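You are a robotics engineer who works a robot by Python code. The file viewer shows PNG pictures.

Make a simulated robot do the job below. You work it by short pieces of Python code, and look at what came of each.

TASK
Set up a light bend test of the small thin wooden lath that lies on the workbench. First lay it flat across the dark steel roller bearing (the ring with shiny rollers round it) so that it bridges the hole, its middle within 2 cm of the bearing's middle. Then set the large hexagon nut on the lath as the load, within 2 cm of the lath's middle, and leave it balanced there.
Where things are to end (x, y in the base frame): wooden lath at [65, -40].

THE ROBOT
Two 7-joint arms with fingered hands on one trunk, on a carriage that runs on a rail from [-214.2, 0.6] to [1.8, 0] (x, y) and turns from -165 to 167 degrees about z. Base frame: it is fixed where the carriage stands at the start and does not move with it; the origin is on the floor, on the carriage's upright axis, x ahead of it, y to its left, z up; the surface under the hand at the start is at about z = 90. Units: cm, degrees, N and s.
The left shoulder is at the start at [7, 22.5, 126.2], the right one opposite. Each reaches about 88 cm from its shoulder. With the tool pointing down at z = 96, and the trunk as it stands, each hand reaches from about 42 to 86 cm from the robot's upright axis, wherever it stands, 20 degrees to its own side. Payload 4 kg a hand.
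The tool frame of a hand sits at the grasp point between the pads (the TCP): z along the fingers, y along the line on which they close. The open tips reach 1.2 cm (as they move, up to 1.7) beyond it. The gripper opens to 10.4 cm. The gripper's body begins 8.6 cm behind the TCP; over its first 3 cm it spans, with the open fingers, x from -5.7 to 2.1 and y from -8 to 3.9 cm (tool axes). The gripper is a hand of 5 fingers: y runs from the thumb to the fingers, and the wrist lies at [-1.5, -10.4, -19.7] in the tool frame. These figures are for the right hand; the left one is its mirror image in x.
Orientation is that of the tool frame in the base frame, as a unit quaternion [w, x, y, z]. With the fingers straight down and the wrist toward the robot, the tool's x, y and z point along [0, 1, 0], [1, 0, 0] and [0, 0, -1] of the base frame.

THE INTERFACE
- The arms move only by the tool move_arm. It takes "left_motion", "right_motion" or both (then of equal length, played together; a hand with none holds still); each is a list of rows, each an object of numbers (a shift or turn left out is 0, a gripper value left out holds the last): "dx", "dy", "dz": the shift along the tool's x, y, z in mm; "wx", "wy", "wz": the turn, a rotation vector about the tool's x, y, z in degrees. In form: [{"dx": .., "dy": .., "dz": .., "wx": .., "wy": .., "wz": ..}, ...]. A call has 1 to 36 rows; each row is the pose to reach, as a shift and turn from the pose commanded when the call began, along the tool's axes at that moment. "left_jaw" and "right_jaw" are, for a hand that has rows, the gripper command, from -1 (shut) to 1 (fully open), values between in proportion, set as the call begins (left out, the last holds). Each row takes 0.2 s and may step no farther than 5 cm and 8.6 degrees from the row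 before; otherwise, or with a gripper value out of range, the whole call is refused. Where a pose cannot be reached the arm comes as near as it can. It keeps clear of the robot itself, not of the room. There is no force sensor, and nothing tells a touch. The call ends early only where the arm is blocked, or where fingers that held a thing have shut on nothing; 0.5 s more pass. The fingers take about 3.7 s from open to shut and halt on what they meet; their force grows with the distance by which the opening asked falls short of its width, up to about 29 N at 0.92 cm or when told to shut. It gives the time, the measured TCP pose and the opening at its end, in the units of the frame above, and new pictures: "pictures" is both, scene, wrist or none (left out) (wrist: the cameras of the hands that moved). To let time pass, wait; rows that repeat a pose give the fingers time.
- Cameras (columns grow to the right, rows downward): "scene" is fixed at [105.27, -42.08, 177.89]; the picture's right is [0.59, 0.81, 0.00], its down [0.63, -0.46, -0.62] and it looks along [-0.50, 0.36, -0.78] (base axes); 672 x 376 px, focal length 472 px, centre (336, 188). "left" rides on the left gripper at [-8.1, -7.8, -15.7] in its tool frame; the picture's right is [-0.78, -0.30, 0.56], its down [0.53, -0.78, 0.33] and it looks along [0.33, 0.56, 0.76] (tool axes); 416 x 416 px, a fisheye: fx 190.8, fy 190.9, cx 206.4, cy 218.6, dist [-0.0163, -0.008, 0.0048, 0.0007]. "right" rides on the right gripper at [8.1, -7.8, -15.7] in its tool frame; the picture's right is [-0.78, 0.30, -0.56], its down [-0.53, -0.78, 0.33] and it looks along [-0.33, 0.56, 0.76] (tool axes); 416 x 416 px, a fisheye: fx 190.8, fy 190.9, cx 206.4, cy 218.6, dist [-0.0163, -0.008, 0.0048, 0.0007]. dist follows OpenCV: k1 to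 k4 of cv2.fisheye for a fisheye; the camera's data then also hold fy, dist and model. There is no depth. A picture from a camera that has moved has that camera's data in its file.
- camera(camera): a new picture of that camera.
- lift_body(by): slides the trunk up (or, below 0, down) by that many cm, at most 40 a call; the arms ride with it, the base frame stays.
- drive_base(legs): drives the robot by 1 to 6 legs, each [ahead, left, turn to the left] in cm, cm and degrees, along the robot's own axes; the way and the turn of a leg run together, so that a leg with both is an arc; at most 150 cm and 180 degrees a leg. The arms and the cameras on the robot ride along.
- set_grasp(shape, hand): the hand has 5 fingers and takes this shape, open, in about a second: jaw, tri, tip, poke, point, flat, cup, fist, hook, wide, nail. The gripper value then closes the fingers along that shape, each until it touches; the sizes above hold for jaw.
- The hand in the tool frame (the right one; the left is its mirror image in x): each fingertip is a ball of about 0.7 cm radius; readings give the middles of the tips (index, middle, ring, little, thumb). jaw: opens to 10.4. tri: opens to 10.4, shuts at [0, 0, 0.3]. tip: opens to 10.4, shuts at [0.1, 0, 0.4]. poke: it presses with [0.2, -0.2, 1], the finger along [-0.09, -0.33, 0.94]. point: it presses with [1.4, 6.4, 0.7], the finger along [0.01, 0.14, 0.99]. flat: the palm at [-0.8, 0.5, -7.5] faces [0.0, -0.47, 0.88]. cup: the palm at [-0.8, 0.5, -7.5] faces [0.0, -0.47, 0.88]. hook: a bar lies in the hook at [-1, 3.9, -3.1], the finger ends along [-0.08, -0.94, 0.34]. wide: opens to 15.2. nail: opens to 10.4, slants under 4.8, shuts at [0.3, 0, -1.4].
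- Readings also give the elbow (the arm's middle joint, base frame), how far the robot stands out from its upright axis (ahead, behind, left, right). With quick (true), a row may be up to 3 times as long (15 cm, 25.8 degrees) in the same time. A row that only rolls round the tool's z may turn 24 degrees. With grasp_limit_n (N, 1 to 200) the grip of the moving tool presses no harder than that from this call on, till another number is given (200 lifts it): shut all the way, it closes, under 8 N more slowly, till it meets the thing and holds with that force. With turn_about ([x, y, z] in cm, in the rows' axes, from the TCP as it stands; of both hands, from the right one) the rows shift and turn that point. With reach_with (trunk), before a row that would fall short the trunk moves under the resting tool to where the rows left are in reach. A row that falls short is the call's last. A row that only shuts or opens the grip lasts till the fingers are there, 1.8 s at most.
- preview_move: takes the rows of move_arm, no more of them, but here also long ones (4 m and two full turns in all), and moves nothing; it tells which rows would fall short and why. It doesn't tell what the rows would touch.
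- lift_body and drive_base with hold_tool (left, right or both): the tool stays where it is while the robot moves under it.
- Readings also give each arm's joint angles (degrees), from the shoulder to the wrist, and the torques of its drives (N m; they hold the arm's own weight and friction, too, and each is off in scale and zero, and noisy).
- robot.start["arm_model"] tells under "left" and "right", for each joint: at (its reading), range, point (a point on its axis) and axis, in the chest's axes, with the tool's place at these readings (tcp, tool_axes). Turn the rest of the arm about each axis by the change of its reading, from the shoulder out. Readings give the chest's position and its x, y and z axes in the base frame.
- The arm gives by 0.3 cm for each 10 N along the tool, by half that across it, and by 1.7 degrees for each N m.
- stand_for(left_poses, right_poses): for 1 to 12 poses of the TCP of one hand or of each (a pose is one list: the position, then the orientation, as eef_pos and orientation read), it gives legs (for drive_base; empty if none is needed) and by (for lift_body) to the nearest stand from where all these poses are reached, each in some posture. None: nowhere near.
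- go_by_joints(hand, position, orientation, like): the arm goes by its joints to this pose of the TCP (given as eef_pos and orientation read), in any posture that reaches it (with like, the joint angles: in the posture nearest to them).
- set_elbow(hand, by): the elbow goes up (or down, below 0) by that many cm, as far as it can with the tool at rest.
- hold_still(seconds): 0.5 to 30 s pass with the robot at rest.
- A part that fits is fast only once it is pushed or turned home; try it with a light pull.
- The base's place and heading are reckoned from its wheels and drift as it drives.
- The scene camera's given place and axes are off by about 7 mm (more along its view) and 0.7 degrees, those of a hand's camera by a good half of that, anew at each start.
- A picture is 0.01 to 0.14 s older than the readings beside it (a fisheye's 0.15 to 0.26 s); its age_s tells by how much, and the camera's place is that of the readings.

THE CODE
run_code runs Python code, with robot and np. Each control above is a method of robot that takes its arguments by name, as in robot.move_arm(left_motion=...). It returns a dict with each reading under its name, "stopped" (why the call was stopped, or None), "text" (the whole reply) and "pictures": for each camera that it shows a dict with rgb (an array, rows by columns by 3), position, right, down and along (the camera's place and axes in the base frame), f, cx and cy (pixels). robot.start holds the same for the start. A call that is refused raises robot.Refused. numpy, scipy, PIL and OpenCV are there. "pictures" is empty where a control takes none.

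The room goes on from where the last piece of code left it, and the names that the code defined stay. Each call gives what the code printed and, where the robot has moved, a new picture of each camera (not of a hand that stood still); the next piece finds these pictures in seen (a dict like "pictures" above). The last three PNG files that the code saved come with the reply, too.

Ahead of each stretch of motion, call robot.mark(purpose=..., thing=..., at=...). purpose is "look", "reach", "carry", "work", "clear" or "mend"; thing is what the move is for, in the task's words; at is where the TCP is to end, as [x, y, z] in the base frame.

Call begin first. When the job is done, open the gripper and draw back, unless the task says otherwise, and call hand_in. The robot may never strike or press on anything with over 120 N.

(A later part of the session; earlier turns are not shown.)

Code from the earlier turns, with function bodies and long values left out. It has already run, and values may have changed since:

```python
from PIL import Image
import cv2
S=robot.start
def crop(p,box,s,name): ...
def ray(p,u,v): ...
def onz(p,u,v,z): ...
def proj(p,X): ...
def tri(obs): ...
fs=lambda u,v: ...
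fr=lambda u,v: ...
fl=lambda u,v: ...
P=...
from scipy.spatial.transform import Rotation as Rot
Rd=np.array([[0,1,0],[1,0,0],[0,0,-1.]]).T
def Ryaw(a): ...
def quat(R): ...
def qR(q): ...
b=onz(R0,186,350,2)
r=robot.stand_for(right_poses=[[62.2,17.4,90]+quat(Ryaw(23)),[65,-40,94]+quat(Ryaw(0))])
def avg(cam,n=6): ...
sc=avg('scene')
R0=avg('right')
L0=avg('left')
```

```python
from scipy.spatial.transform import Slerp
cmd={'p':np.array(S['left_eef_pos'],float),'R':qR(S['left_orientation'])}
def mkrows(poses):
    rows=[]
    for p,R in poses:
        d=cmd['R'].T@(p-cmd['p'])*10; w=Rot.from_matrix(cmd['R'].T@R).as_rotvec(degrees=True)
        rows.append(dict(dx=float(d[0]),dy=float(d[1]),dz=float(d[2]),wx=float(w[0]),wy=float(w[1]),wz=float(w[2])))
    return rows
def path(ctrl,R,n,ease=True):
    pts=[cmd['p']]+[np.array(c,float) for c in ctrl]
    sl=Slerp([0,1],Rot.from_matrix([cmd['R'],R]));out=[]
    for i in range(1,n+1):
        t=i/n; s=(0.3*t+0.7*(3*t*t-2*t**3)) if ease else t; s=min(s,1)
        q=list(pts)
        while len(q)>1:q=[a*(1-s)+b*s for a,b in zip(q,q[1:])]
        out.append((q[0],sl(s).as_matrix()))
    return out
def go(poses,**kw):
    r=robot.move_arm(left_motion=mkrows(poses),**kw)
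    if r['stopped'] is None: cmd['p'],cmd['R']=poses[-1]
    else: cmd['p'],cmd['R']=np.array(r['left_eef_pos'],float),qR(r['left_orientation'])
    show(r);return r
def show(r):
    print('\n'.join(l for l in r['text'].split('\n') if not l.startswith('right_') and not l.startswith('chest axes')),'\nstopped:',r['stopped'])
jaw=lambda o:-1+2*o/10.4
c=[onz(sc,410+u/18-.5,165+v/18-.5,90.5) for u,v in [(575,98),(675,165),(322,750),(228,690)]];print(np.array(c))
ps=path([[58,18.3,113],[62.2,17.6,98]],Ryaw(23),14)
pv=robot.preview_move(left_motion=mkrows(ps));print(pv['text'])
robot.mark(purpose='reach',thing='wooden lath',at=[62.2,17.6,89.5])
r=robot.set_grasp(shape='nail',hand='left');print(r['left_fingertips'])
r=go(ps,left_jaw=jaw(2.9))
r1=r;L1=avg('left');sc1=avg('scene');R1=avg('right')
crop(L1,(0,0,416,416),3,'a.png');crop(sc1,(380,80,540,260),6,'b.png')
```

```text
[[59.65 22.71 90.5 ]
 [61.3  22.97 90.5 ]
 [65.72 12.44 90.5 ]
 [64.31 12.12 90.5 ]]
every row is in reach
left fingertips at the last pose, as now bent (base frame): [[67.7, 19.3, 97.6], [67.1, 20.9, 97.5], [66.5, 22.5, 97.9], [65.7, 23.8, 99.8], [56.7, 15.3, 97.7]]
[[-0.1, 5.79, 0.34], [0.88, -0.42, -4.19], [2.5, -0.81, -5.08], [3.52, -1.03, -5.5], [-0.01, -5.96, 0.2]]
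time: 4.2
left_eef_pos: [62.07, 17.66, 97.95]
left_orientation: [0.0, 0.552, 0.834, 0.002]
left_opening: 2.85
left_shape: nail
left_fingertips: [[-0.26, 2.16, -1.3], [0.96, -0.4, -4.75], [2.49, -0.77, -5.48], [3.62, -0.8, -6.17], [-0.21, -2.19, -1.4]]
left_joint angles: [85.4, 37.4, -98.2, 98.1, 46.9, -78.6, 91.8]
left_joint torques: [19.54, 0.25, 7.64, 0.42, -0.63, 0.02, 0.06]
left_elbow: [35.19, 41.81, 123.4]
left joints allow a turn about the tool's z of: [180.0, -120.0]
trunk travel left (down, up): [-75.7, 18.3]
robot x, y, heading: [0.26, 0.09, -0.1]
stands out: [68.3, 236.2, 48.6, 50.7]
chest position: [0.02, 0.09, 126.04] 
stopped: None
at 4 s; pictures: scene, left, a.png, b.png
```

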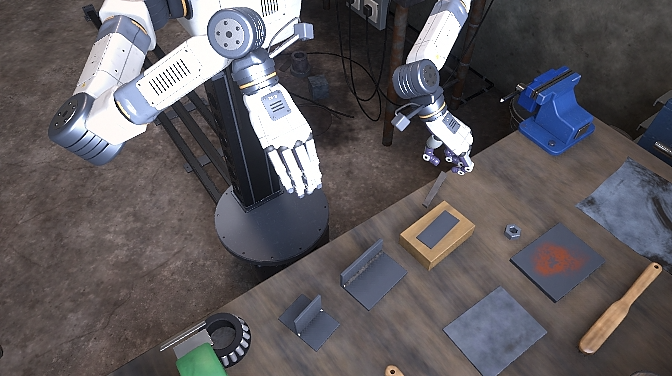

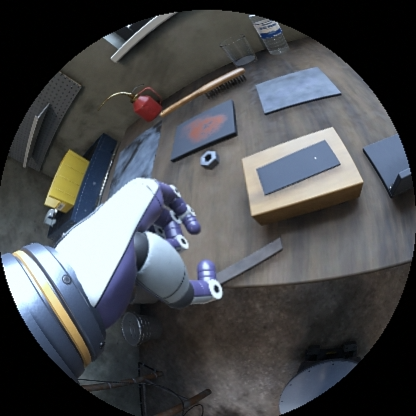

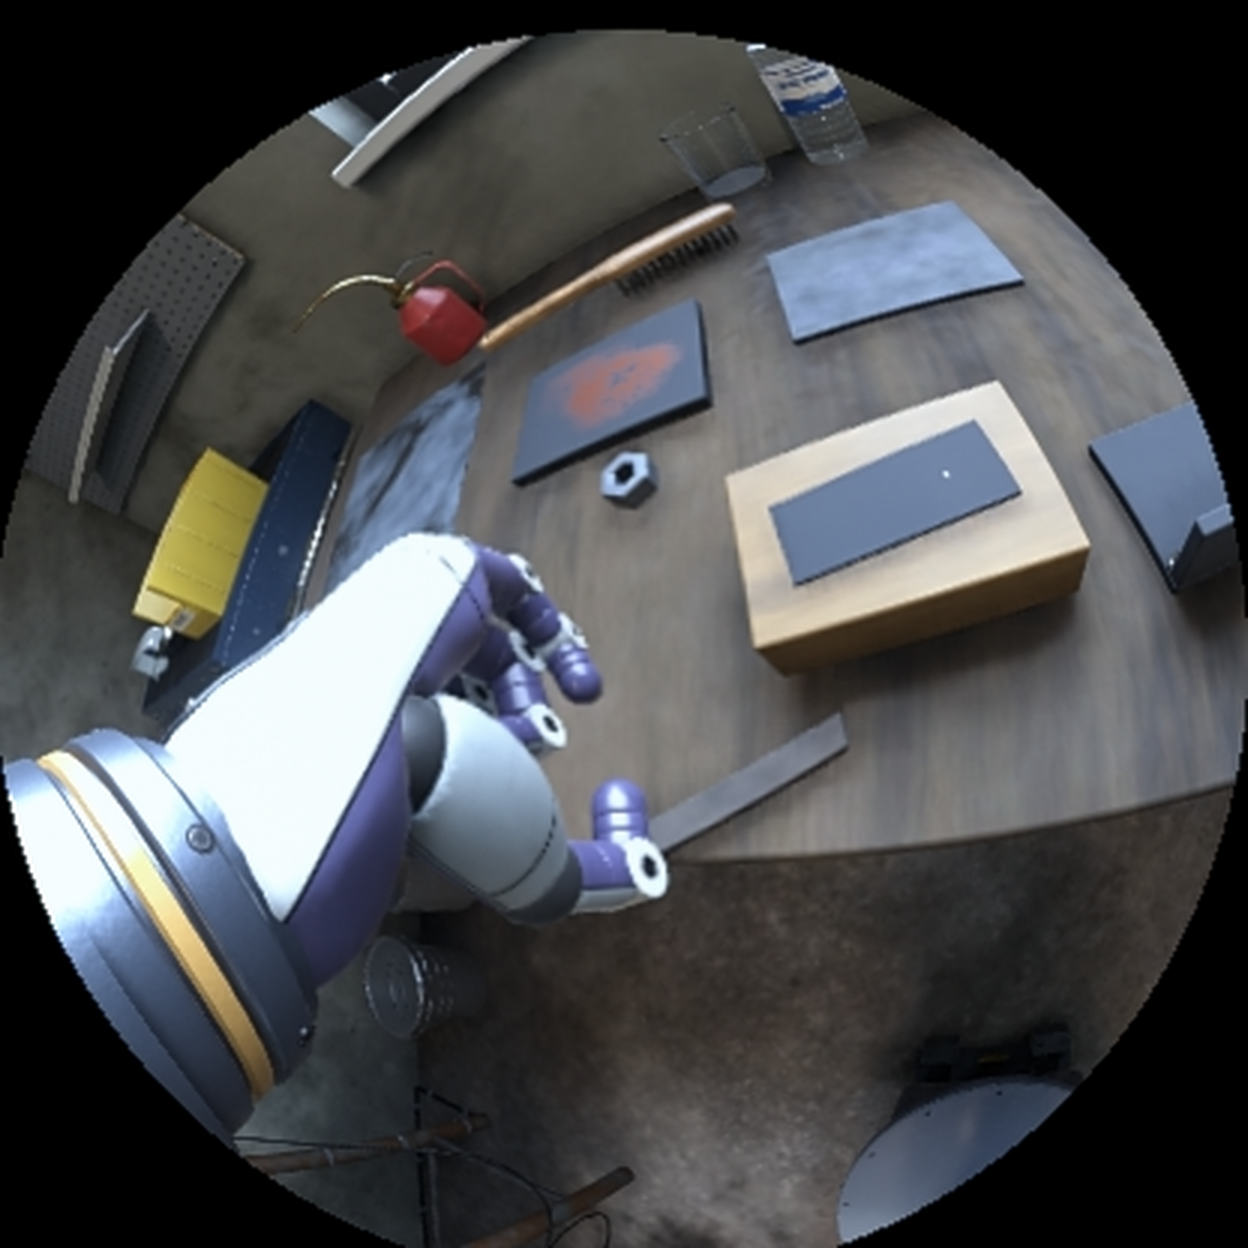

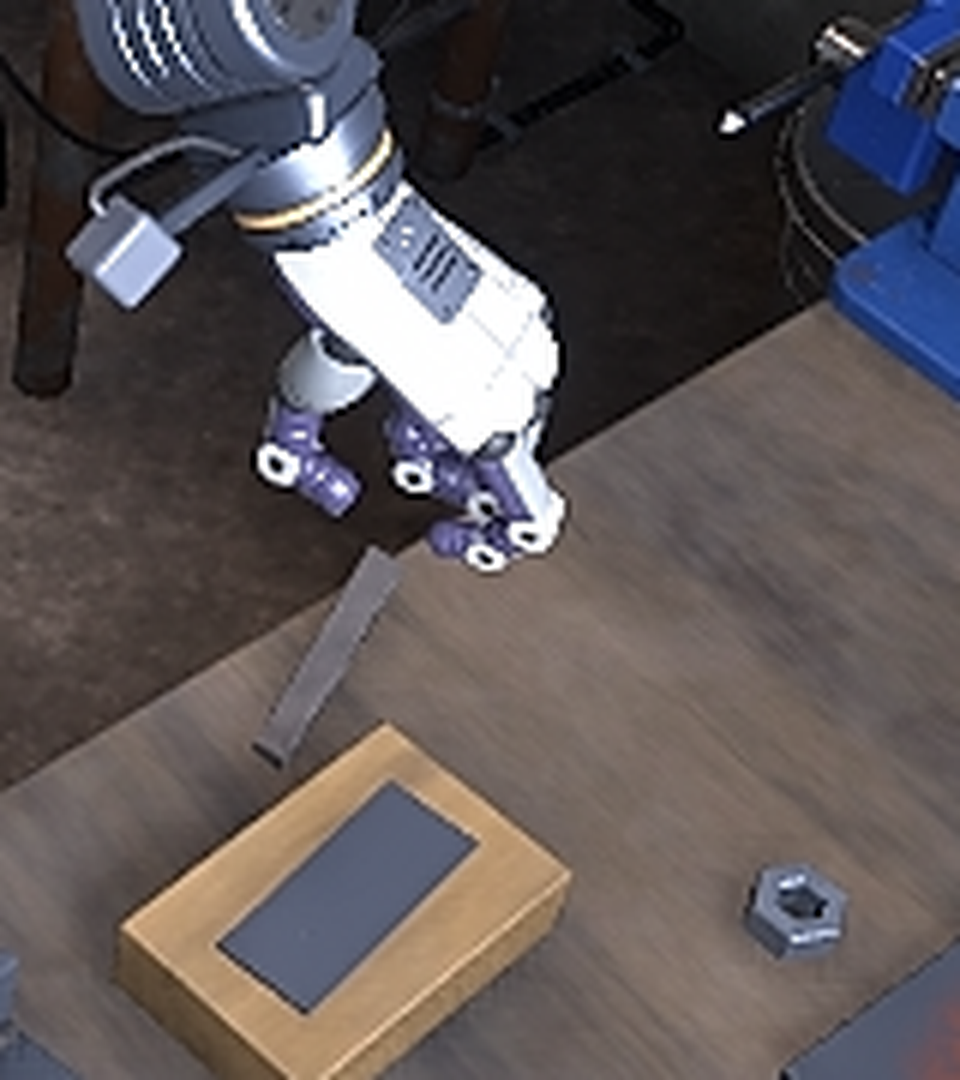

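```python
crop(L1,(160,60,370,300),5,'a.png');crop(sc,(430,210,620,376),6,'b.png');crop(L0,(175,95,305,240),8,'c.png')
```

```text
at 4 s; pictures: a.png, b.png, c.png
```

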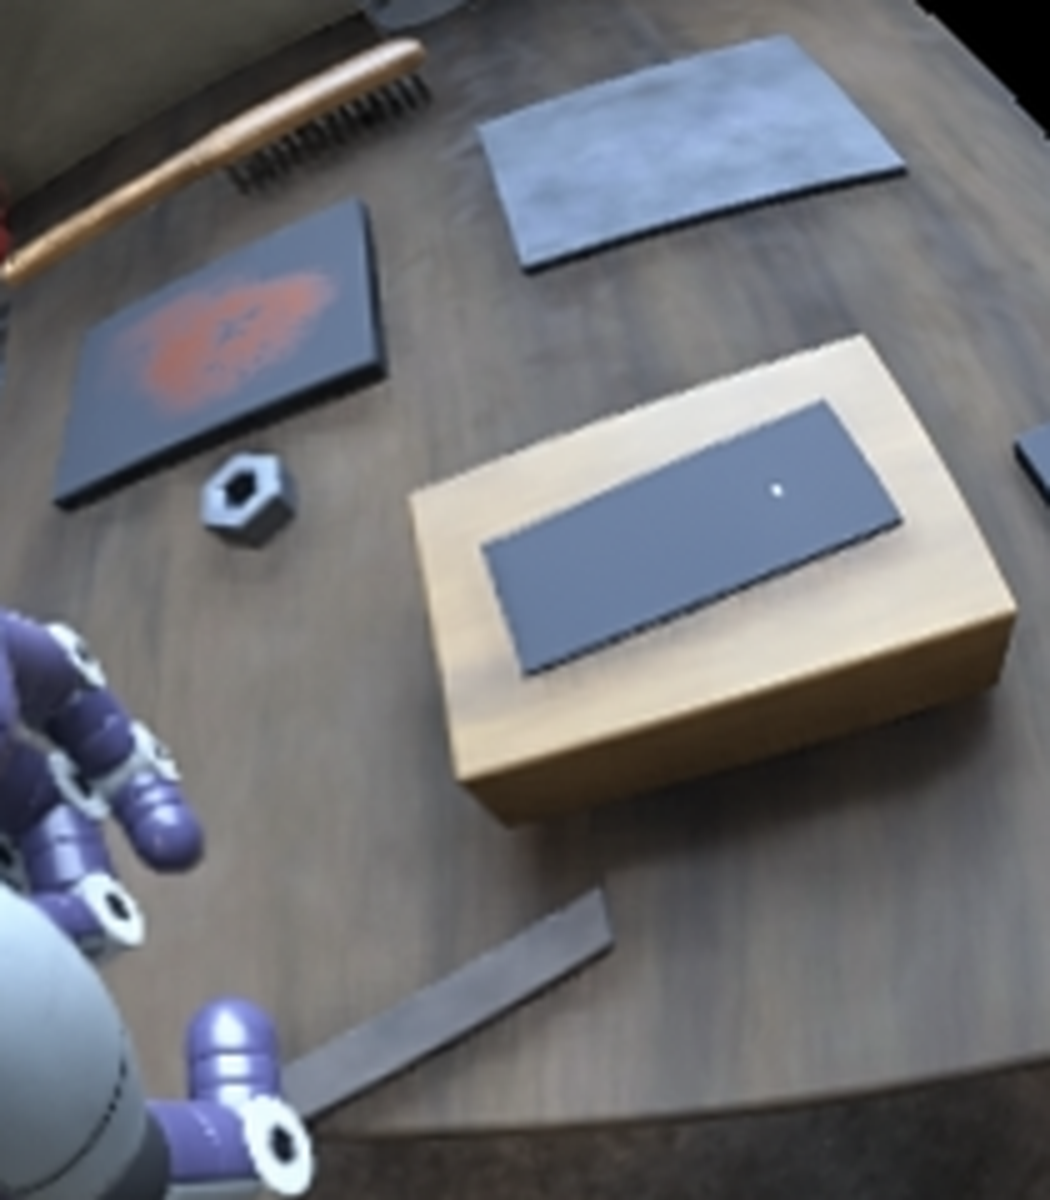

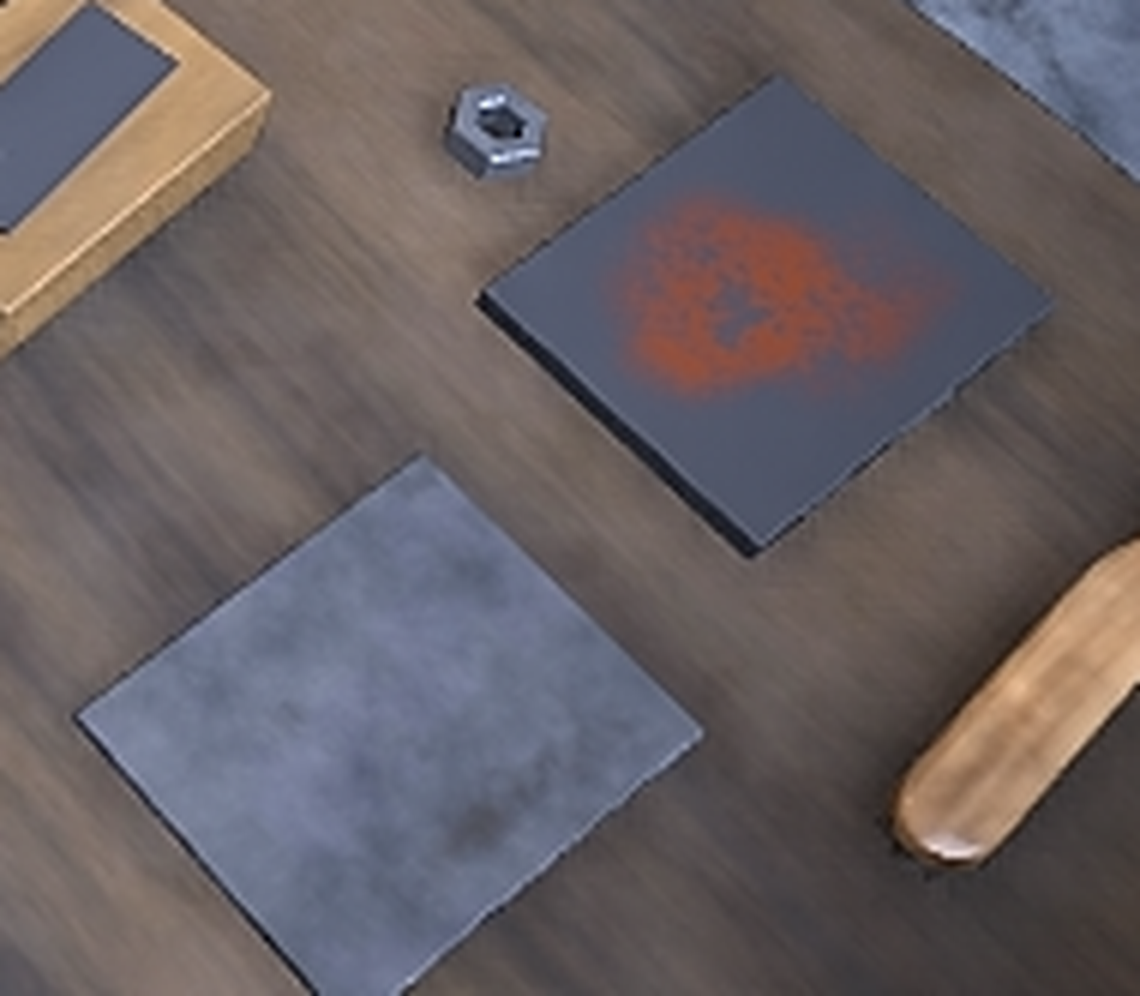

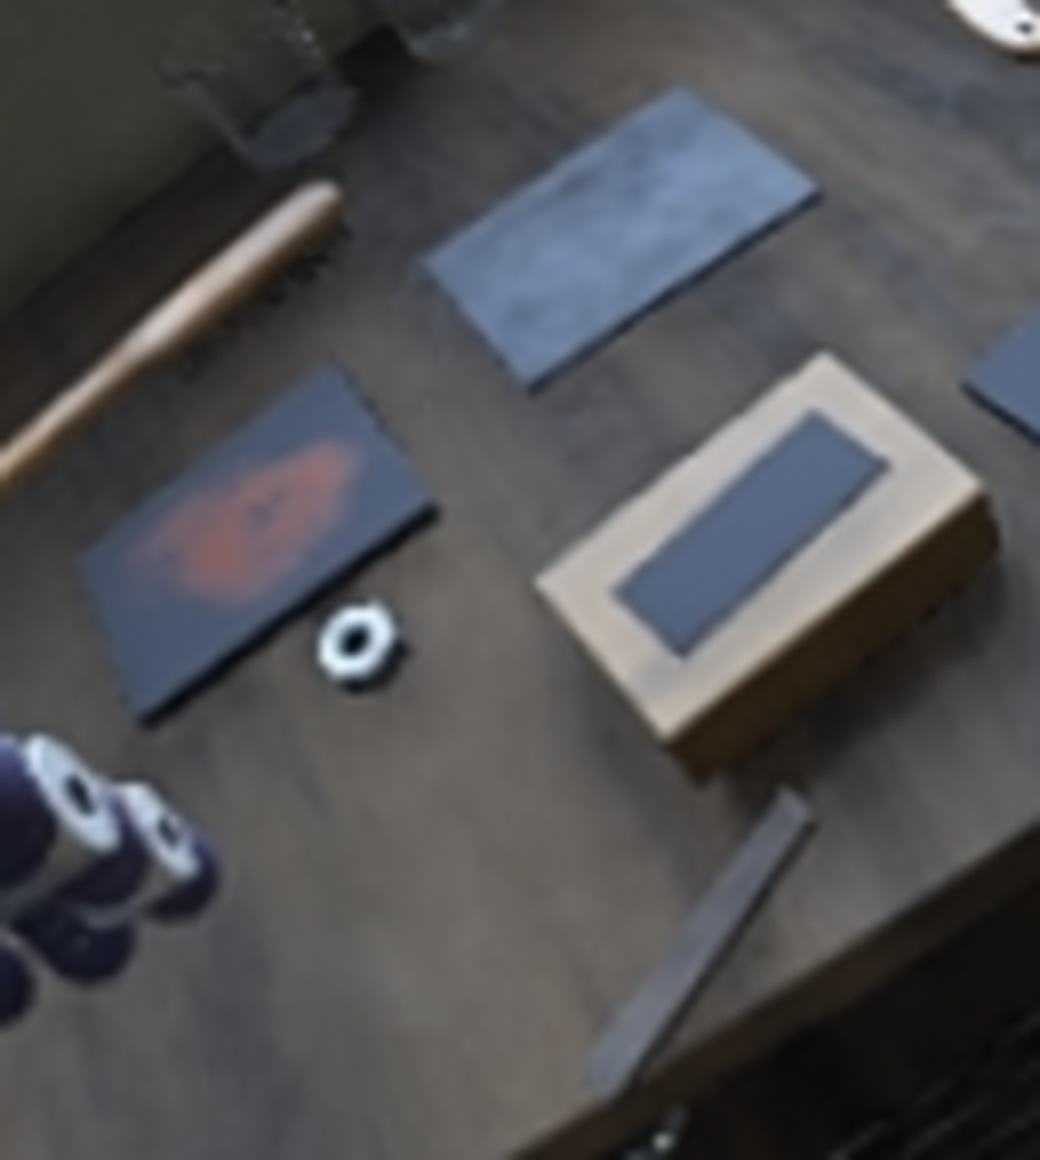

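```python
from scipy.optimize import least_squares
V={'S':(sc,'s'),'R0':(R0,'r'),'L0':(L0,'l'),'L1':(L1,'l')}
OBS=[]
def add(view,x0,y0,s,**pts):
    for n,(u,v) in pts.items(): OBS.append((view,n,x0+u/s-.5,y0+v/s-.5))
for n,o in P.items():
    if n in('l1','l2','l3','l4','rust'):continue
    add('S',390,150,6,**{n:o[0]});add('R0',0,60,7,**{n:o[1]});add('L0',190,120,8,**{n:o[2]})
add('S',410,165,18,l1=(575,98),l2=(675,165),l3=(322,750),l4=(228,690))
add('S',430,210,6,r1=(483,290),r2=(778,72),r3=(1057,303),r4=(758,545),p1=(421,452),p2=(705,733),p4=(79,716))
add('S',390,150,6,Db=(55,555))
add('R0',0,60,7,r1=(627,477),r2=(411,332),r3=(586,221),r4=(797,355),p1=(772,514),p2=(922,394),l1=(100,857),l2=(130,820),l3=(373,873),l4=(350,905),Db=(657,975))
add('L0',175,95,8,r1=(435,499),r2=(141,716),r3=(75,560),r4=(332,361),p1=(528,387),p2=(421,264),p3=(680,85),p4=(821,187),l1=(612,1100),l2=(583,1072),l3=(787,786),l4=(813,812),Db=(1000,545),Ab=(702,782))
add('L1',160,60,5,A=(458,780),B=(409,496),C=(863,333),D=(1017,609),a=(524,672),b=(481,546),c=(825,399),d=(903,518),nut=(243,490),r1=(378,359),r2=(53,498),r3=(85,330),r4=(357,197),p1=(524,266),p2=(476,129),p3=(787,33),p4=(907,166),l3=(600,885),l4=(613,941),Db=(1000,682),Ab=(508,828))
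def tipsW(r): 
    R=qR(r['left_orientation']);return [np.array(r['left_eef_pos'])+R@np.array(t) for t in r['left_fingertips']]
KN=[]
t=tipsW(r1)
KN+=[('L1',t[0],160+167/5-.5,60+836/5-.5,1.0),('L1',t[4],160+232/5-.5,60+1040/5-.5,1.0),('S',t[4],380+341/6-.5,80+495/6-.5,.8),('S',t[0],380+448/6-.5,80+538/6-.5,.8)]
for v,X,u,w,s in KN: print(v,proj(V[v][0],X),u,w)
def corr(p,e):
    q=dict(p);A=np.array([p['right'],p['down'],p['along']]).T
    A2=A@Rot.from_rotvec(e[3:6],degrees=True).as_matrix()
    q['position']=np.array(p['position'])+A@e[:3];q['right'],q['down'],q['along']=A2.T;return q
LEV=[['A','B','C','D'],['a','b','c','d'],['r1','r2','r3','r4'],['p1','p2','p3','p4'],['l1','l2','l3','l4'],['Ab','Db']]
def bundle(pr=True):
    global E,PT,CV
    names=sorted({o[1] for o in OBS});vs=list(V)
    X0=[tri([(V[v][0],u,w) for v,m,u,w in OBS if m==n])[0] for n in names]
    def unp(x):
        E=dict(s=x[:6],r=x[6:12],l=x[12:18]);k=18+6*len(vs)
        return E,{v:corr(corr(V[v][0],E[V[v][1]]),x[18+6*i:24+6*i]) for i,v in enumerate(vs)},dict(zip(names,x[k:].reshape(-1,3)))
    def f(x):
        E,C,PT=unp(x);r=[x[:3]/.6,x[3:6]/.5,x[6:9]/.3,x[9:12]/.3,x[12:15]/.3,x[15:18]/.3]
        for i,v in enumerate(vs): r.append(x[18+6*i:24+6*i]/np.array([.04]*3+[.08]*3)/(V[v][2] if len(V[v])>2 else 1))
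        for v,n,u,w in OBS:r.append((proj(C[v],PT[n])-[u,w])/.4)
        for v,X,u,w,s in KN:r.append((proj(C[v],X)-[u,w])/s)
        for g in LEV:
            z=np.array([PT[n][2] for n in g]);r.append((z-z.mean())/.05)
        return np.concatenate(r)
    s=least_squares(f,np.r_[np.zeros(18+6*len(vs)),np.ravel(X0)],loss='soft_l1',f_scale=2)
    E,CV,PT=unp(s.x);sd=np.sqrt(np.diag(np.linalg.inv(s.jac.T@s.jac)))[18+6*len(vs):].reshape(-1,3)
    print('cost',s.cost,len(s.fun),E)
    if pr:
        for n,d in zip(names,sd):print(n,PT[n],d)
bundle()
for v,X,u,w,s in KN: print(v,proj(CV[v],X),u,w)
```

```text
L1 [196.46 231.93] 192.9 226.7
L1 [208.57 271.37] 205.9 267.5
S [430.02 157.69] 436.3333333333333 162.0
S [447.97 165.65] 454.1666666666667 169.16666666666669
cost 32.268569537116235 242 {'s': array([ 0.19, -0.77,  0.07,  0.01, -0.77, -0.2 ]), 'r': array([ 0.47,  0.42,  0.15, -0.09,  0.02,  0.09]), 'l': array([ 0.1 ,  0.41,  0.31, -0.21,  0.44, -0.07])}
A [66.57 14.22 93.85] [0.08 0.12 0.17]
Ab [66.46 14.09 90.53] [0.1  0.13 0.2 ]
B [75.36 14.91 93.85] [0.1  0.12 0.17]
C [76.53  1.13 93.87] [0.12 0.13 0.17]
D [67.72  0.42 93.82] [0.1  0.12 0.17]
Db [67.64  0.48 90.52] [0.11 0.13 0.19]
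a [68.76 12.26 94.14] [0.09 0.12 0.17]
b [72.63 12.92 94.16] [0.1  0.12 0.17]
c [74.32  3.1  94.14] [0.11 0.12 0.17]
d [70.4   2.44 94.14] [0.1  0.12 0.17]
l1 [58.2  21.87 90.98] [0.1  0.14 0.18]
l2 [59.8  22.19 90.95] [0.11 0.14 0.18]
l3 [64.36 11.72 90.98] [0.08 0.12 0.18]
l4 [62.95 11.5  90.98] [0.08 0.11 0.18]
nut [80.27 22.09 91.68] [0.12 0.15 0.19]
p1 [87.61 10.47 90.73] [0.14 0.14 0.2 ]
p2 [99.52 10.5  90.68] [0.18 0.17 0.21]
p3 [99.58 -5.43 90.7 ] [0.28 0.21 0.21]
p4 [87.59 -5.35 90.69] [0.16 0.16 0.2 ]
r1 [84.59 16.55 91.37] [0.13 0.14 0.19]
r2 [84.71 32.28 91.4 ] [0.15 0.18 0.2 ]
r3 [96.57 32.39 91.39] [0.18 0.2  0.2 ]
r4 [96.4  16.62 91.36] [0.17 0.17 0.2 ]
L1 [193.6 227.2] 192.9 226.7
L1 [205.74 267.08] 205.9 267.5
S [436.1  161.44] 436.3333333333333 162.0
S [454.14 169.53] 454.1666666666667 169.16666666666669
at 4 s; pictures: none, as the robot has not moved
```

```python
from PIL import ImageDraw
def projN(p,X):
    r=X-p['position'];x,y,z=r@np.array(p['right']),r@np.array(p['down']),r@np.array(p['along'])
    if p.get('model')=='fisheye':
        rr=np.hypot(x,y); t=np.arctan2(rr,z); k=p['dist']
        td=t*(1+k[0]*t**2+k[1]*t**4+k[2]*t**6+k[3]*t**8)
        return p['cx']+p['f']*td*x/rr,p['cy']+p['fy']*td*y/rr
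    return p['cx']+p['f']*x/z,p['cy']+p['f']*y/z
def top(p,c,h,z,N=600,marks=(),gain=1.3,step=2):
    g=(np.arange(N)+.5)/N*2*h-h
    Y,X=np.meshgrid(c[1]-g,c[0]-g)
    u,v=projN(p,np.stack([X,Y,np.full_like(X,z)],-1))
    im=cv2.remap(np.asarray(p['rgb'],np.float32),u.astype(np.float32),v.astype(np.float32),cv2.INTER_CUBIC)
    im=Image.fromarray(np.clip(im*gain,0,255).astype(np.uint8));d=ImageDraw.Draw(im)
    px=lambda x,y:((c[1]+h-y)/2/h*N,(c[0]+h-x)/2/h*N)
    xs=[x for x in range(int(c[0]-h),int(c[0]+h)+1) if x%step==0];ys=[y for y in range(int(c[1]-h)-1,int(c[1]+h)+1) if y%step==0]
    for x in xs:
        d.text((2,px(x,0)[1]-5),str(x),fill='yellow')
        for y in ys:
            a,b=px(x,y);d.ellipse([a-1,b-1,a+1,b+1],fill='yellow')
    for y in ys:d.text((px(0,y)[0]-6,2),str(y),fill='yellow')
    for m in marks:
        a,b=px(m[0],m[1]);d.line([a-5,b,a+5,b],fill='red');d.line([a,b-5,a,b+5],fill='red')
    return im
def side(ims,name):
    W=sum(i.width for i in ims);o=Image.new('RGB',(W,max(i.height for i in ims)));x=0
    for i in ims:o.paste(i,(x,0));x+=i.width
    o.save(name)
lc=np.mean([PT[n] for n in('l1','l2','l3','l4')],0);mk=[PT[n] for n in('l1','l2','l3','l4')]+[lc]
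side([top(CV[v],lc,7.5,90.97,marks=mk) for v in('S','L1','L0')],'a.png')
side([top(CV[v],PT['nut'],4,91.7,marks=[PT['nut']],step=1) for v in('S','L1','L0')],'b.png')
for u,v in [(450,1135),(700,1115),(1040,1057)]:print(onz(CV['L1'],160+u/5-.5,60+v/5-.5,90.4))
for u,v in [(0,525),(470,240),(860,10)]:print(onz(CV['S'],410+u/18-.5,165+v/18-.5,90.4))
print(onz(CV['S'],140+565/7-.5,290+310/7-.5,94))
```

```text
[58.66 16.   90.4 ]
[58.66  9.71 90.4 ]
[58.68  1.36 90.4 ]
[58.92 11.19 90.4 ]
[58.91 19.47 90.4 ]
[58.99 26.61 90.4 ]
[ 65.32 -40.52  94.  ]
at 4 s; pictures: a.png, b.png
```

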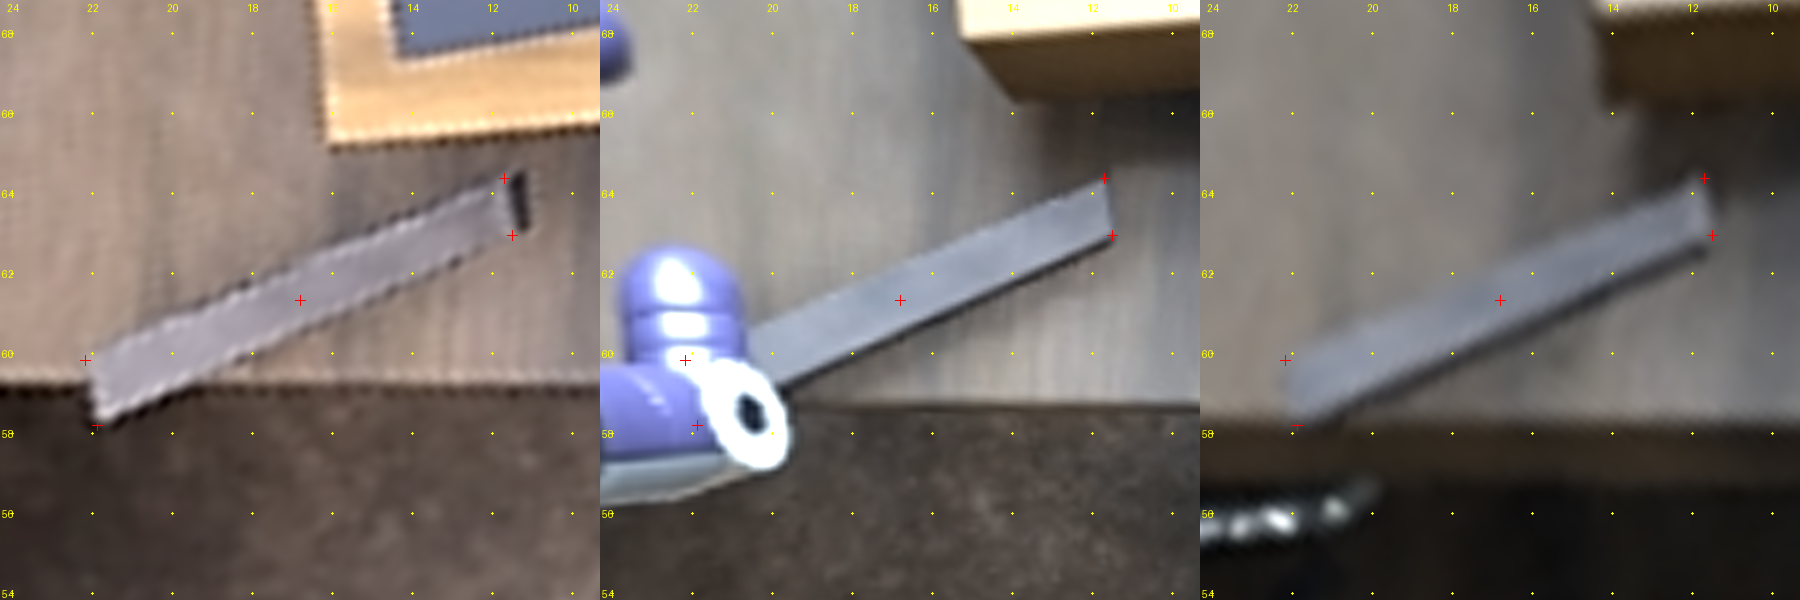

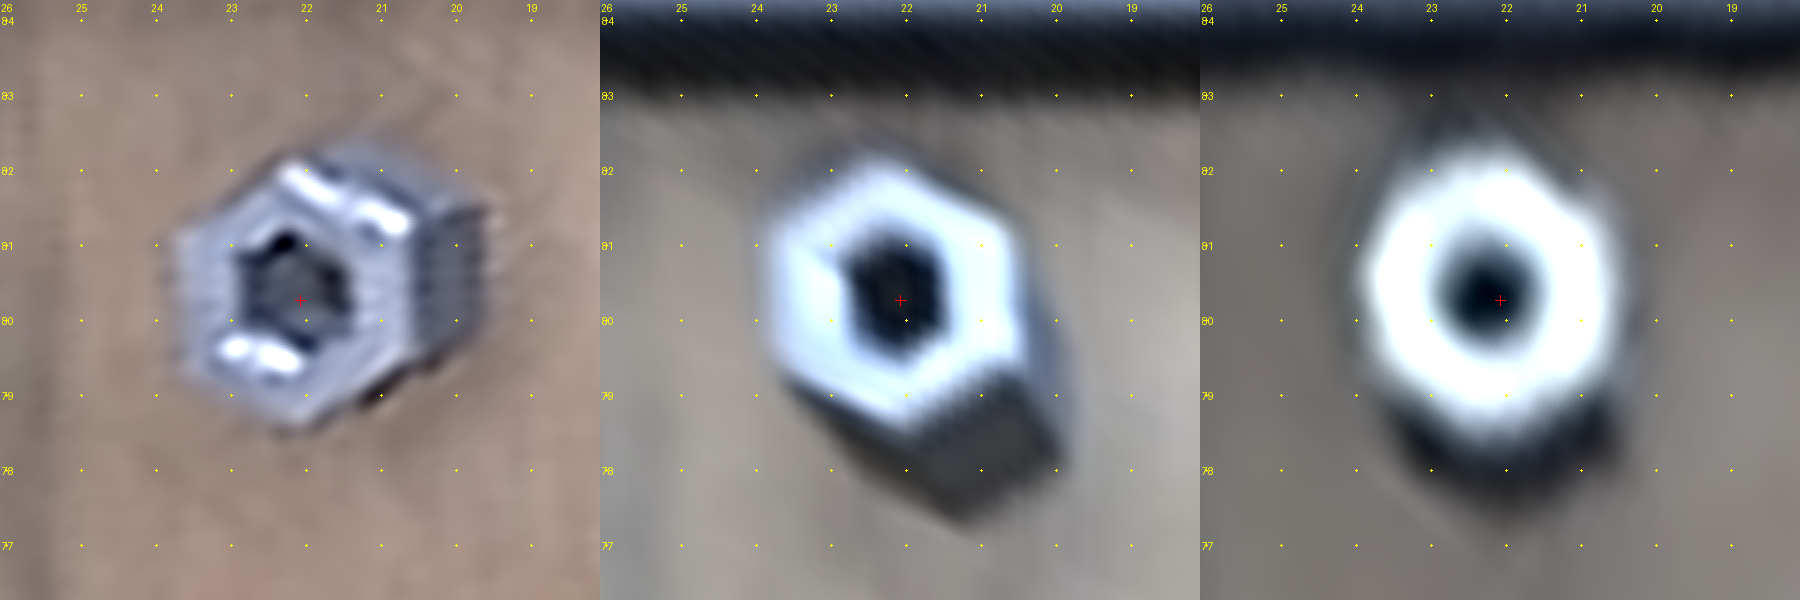

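```python
cmd['p']=cmd['p']+np.array([-.1,.04,-.04])
robot.mark(purpose='reach',thing='wooden lath',at=[61.36,16.82,89.8])
r2=go(path([[61.36,16.82,94],[61.36,16.82,90.45]],Ryaw(24),7),left_jaw=jaw(2.45))
L2=avg('left');sc2=avg('scene');R2=avg('right')
crop(L2,(150,50,380,300),5,'a.png');crop(sc2,(405,150,475,220),14,'b.png');crop(R2,(0,150,70,220),14,'c.png')
print(tipsW(r2)[0],tipsW(r2)[4])
```

```text
time: 6.1
left_eef_pos: [61.5, 16.71, 90.58]
left_orientation: [-0.001, 0.545, 0.838, 0.002]
left_opening: 2.48
left_shape: nail
left_fingertips: [[-0.22, 2.06, -1.43], [0.96, -0.4, -4.75], [2.49, -0.77, -5.48], [3.63, -0.84, -6.12], [-0.31, -2.03, -1.55]]
left_joint angles: [78.3, 34.1, -101.1, 94.1, 40.0, -75.0, 97.5]
left_joint torques: [20.08, 0.61, 7.63, 0.62, -0.43, -0.11, -0.05]
left_elbow: [35.67, 39.78, 119.76]
left joints allow a turn about the tool's z of: [60.0, -130.0]
trunk travel left (down, up): [-75.7, 18.3]
robot x, y, heading: [0.26, 0.09, -0.1]
stands out: [67.5, 236.2, 47.1, 50.7]
chest position: [0.03, 0.03, 126.03] 
stopped: None
[63.47 17.34 92.01] [59.77 15.6  92.12]
at 6 s; pictures: scene, left, a.png, b.png, c.png
```

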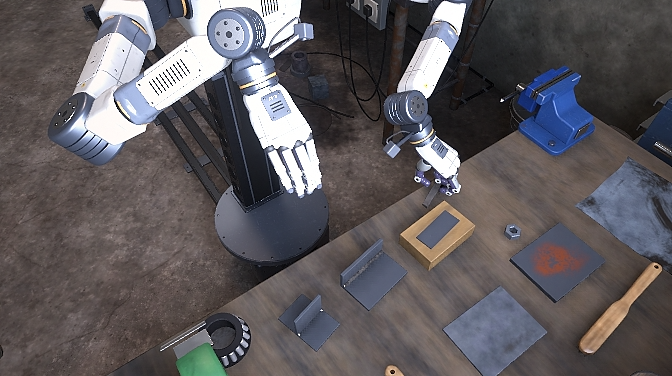

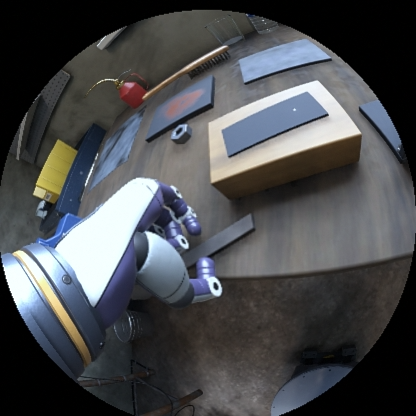

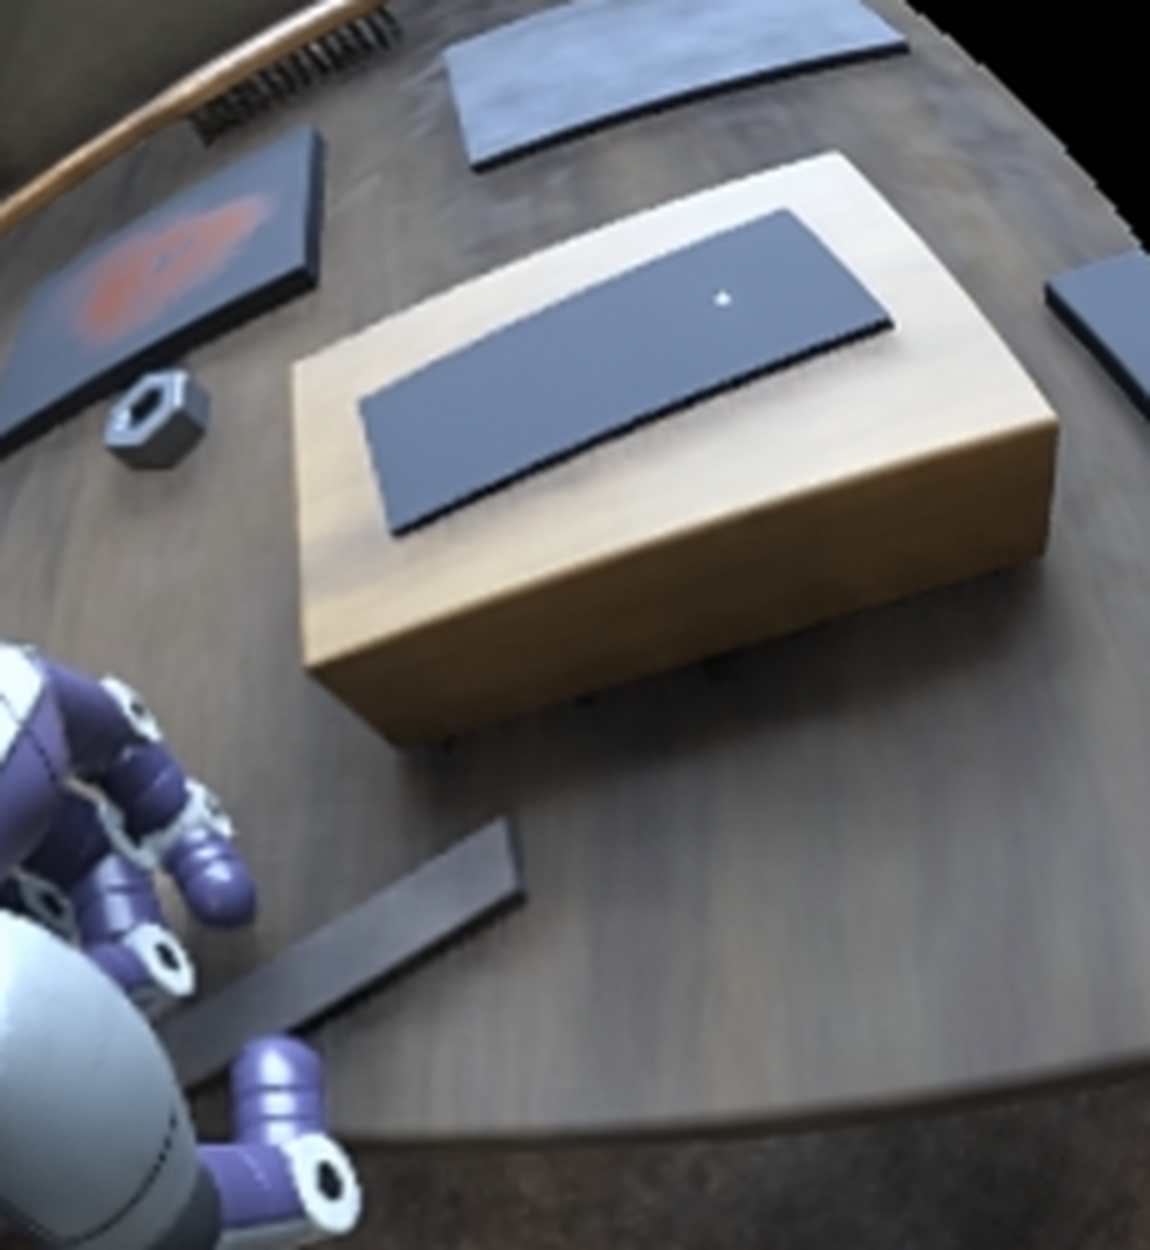

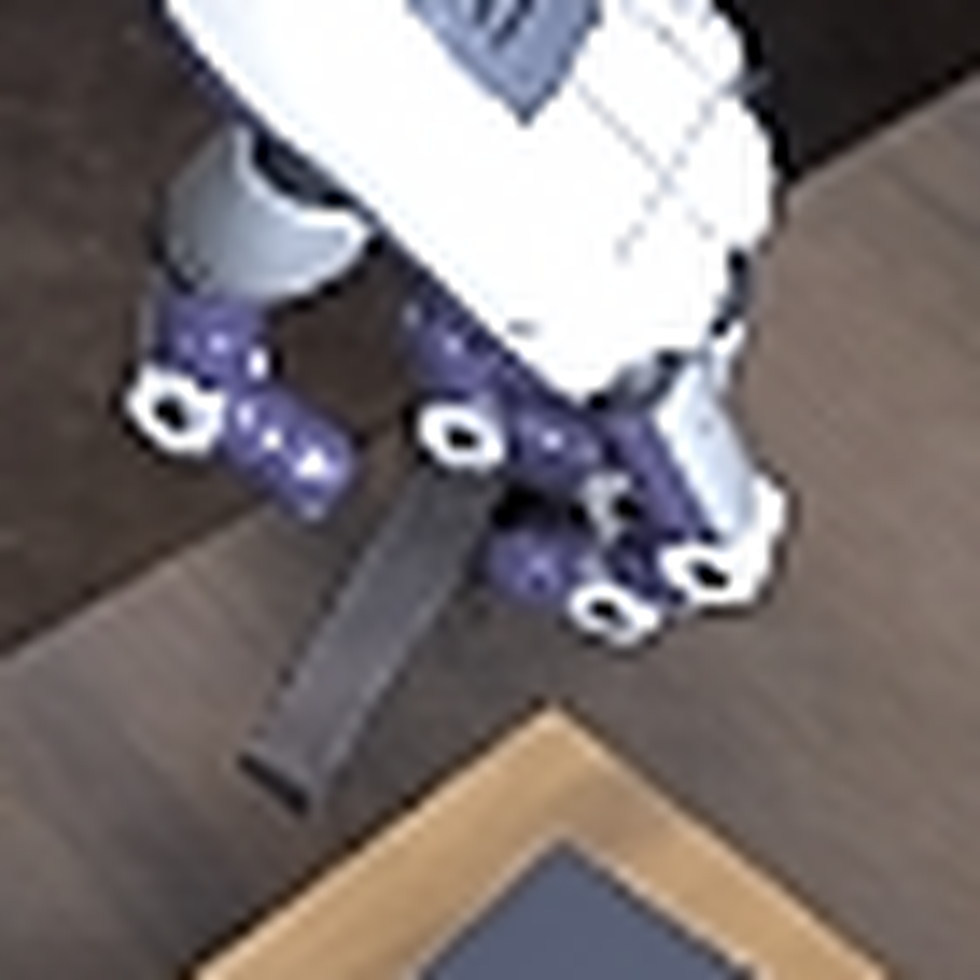

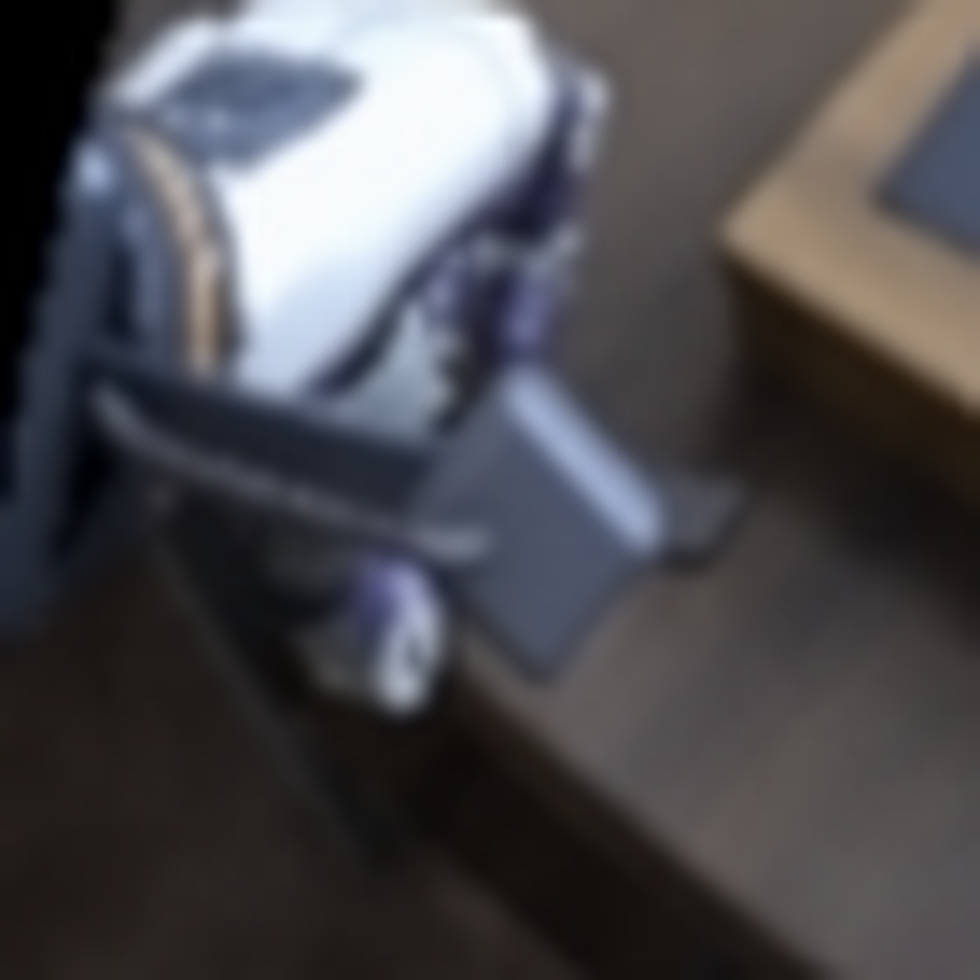

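```python
V['L2']=(L2,'l',2)
V['L1']=(L1,'l',2);V['L0']=(L0,'l',2)
add('L2',150,50,5,A=(306,669),B=(291,364),C=(836,150),D=(1059,418),a=(393,530),b=(358,400),c=(786,206),d=(893,318),nut=(146,408),r1=(305,267),r4=(309,124),p1=(473,163),p2=(442,51),p4=(908,40),l3=(503,815),l4=(520,887),Db=(1045,556),Ab=(398,751))
t=tipsW(r2)
KN+=[('L2',t[0],150+221/5-.5,50+893/5-.5,1.0),('L2',t[4],150+277/5-.5,50+1078/5-.5,1.0),('S',t[4],405+310/14-.5,150+472/14-.5,.8),('S',t[0],405+528/14-.5,150+565/14-.5,.8)]
bundle()
f2=lambda u,v:(CV['L2'],150+u/5-.5,50+v/5-.5);g2=lambda u,v:(CV['S'],405+u/14-.5,150+v/14-.5)
for n,a,b in [('thumb tip',(277,1078),(310,472)),('idx tip',(221,893),(528,565)),('thumb jt',(327,1180),(172,410)),('idx jt',(215,815),(607,610))]:print(n,tri([f2(*a),g2(*b)]))
print(L2['position'],corr(L2,E['l'])['position'],CV['L2']['position'])
lc=np.mean([PT[n] for n in('l1','l2','l3','l4')],0);mk=[PT[n] for n in('l1','l2','l3','l4')]+[lc,t[0],t[4]]
side([top(CV[v],lc,7.5,lc[2],marks=mk) for v in('S','L1','L2')],'a.png');print(lc)
```

```text
cost 44.723036254310244 292 {'s': array([ 0.18, -0.94,  0.21, -0.06, -0.74, -0.14]), 'r': array([ 0.4 ,  0.33,  0.2 , -0.12, -0.  ,  0.09]), 'l': array([ 0.11,  0.21,  0.32, -0.31,  0.39,  0.02])}
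A [66.58 14.22 93.89] [0.06 0.1  0.14]
Ab [66.49 14.15 90.46] [0.08 0.11 0.17]
B [75.36 14.91 93.92] [0.09 0.11 0.14]
C [76.5   1.21 93.91] [0.11 0.11 0.14]
D [67.73  0.46 93.88] [0.09 0.11 0.14]
Db [67.61  0.54 90.44] [0.09 0.11 0.16]
a [68.76 12.26 94.2 ] [0.07 0.1  0.14]
b [72.63 12.93 94.23] [0.08 0.1  0.14]
c [74.31  3.16 94.22] [0.1  0.11 0.14]
d [70.38  2.48 94.2 ] [0.09 0.1  0.14]
l1 [58.24 21.89 91.01] [0.09 0.12 0.15]
l2 [59.84 22.21 90.98] [0.09 0.13 0.15]
l3 [64.37 11.75 91.01] [0.06 0.1  0.14]
l4 [62.96 11.51 91.01] [0.06 0.09 0.15]
nut [80.26 22.11 91.68] [0.11 0.13 0.16]
p1 [87.58 10.49 90.73] [0.13 0.13 0.17]
p2 [99.47 10.54 90.69] [0.17 0.16 0.17]
p3 [99.42 -5.32 90.7 ] [0.27 0.2  0.18]
p4 [87.53 -5.3  90.7 ] [0.15 0.15 0.17]
r1 [84.57 16.58 91.32] [0.12 0.13 0.16]
r2 [84.71 32.31 91.37] [0.14 0.17 0.17]
r3 [96.55 32.42 91.35] [0.17 0.19 0.17]
r4 [96.37 16.67 91.33] [0.16 0.16 0.17]
thumb tip (array([59.75, 15.62, 92.05]), [0.05902792315630886, 0.059027923156311744])
idx tip (array([63.38, 17.12, 92.13]), [0.026535775381686465, 0.026535775381689948])
thumb jt (array([57.93, 13.97, 93.02]), [0.025065766296957413, 0.02506576629695441])
idx jt (array([64.96, 17.29, 92.37]), [0.029065799691925128, 0.029065799691941382])
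[ 57.51   6.14 106.2 ] [ 57.44   6.25 105.82] [ 57.55   6.2  105.83]
[61.35 16.84 91.  ]
at 6 s; pictures: a.png
```

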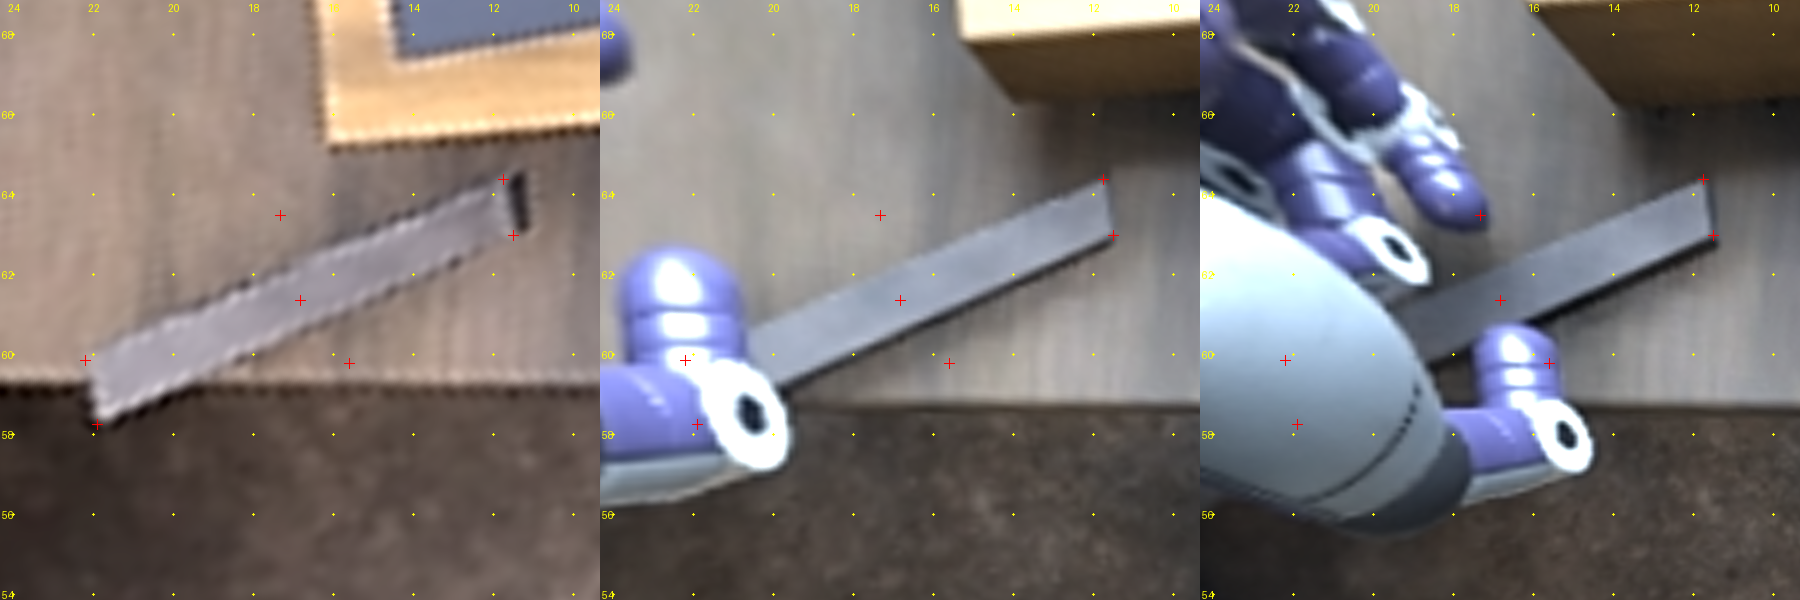

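```python
r3=go(path([[61.28,16.83,89.48]],Ryaw(24),4))
L3=avg('left',3);crop(L3,(165,195,275,305),9,'a.png');print(tipsW(r3)[0],tipsW(r3)[4])
```

```text
time: 7.3
left_eef_pos: [61.28, 16.66, 89.55]
left_orientation: [-0.002, 0.545, 0.838, 0.002]
left_opening: 2.48
left_shape: nail
left_fingertips: [[-0.22, 2.06, -1.43], [0.96, -0.4, -4.75], [2.49, -0.77, -5.48], [3.63, -0.84, -6.12], [-0.31, -2.03, -1.55]]
left_joint angles: [77.1, 33.9, -101.3, 93.5, 39.0, -74.3, 98.0]
left_joint torques: [19.29, 1.55, 7.45, 1.03, -0.61, -0.1, -0.03]
left_elbow: [35.42, 39.58, 119.25]
left joints allow a turn about the tool's z of: [60.0, -120.0]
trunk travel left (down, up): [-75.7, 18.3]
robot x, y, heading: [0.26, 0.09, -0.1]
stands out: [67.4, 236.2, 47.0, 50.7]
chest position: [0.03, 0.03, 126.03] 
stopped: None
[63.25 17.29 90.98] [59.55 15.54 91.1 ]
at 7 s; pictures: scene, left, a.png
```

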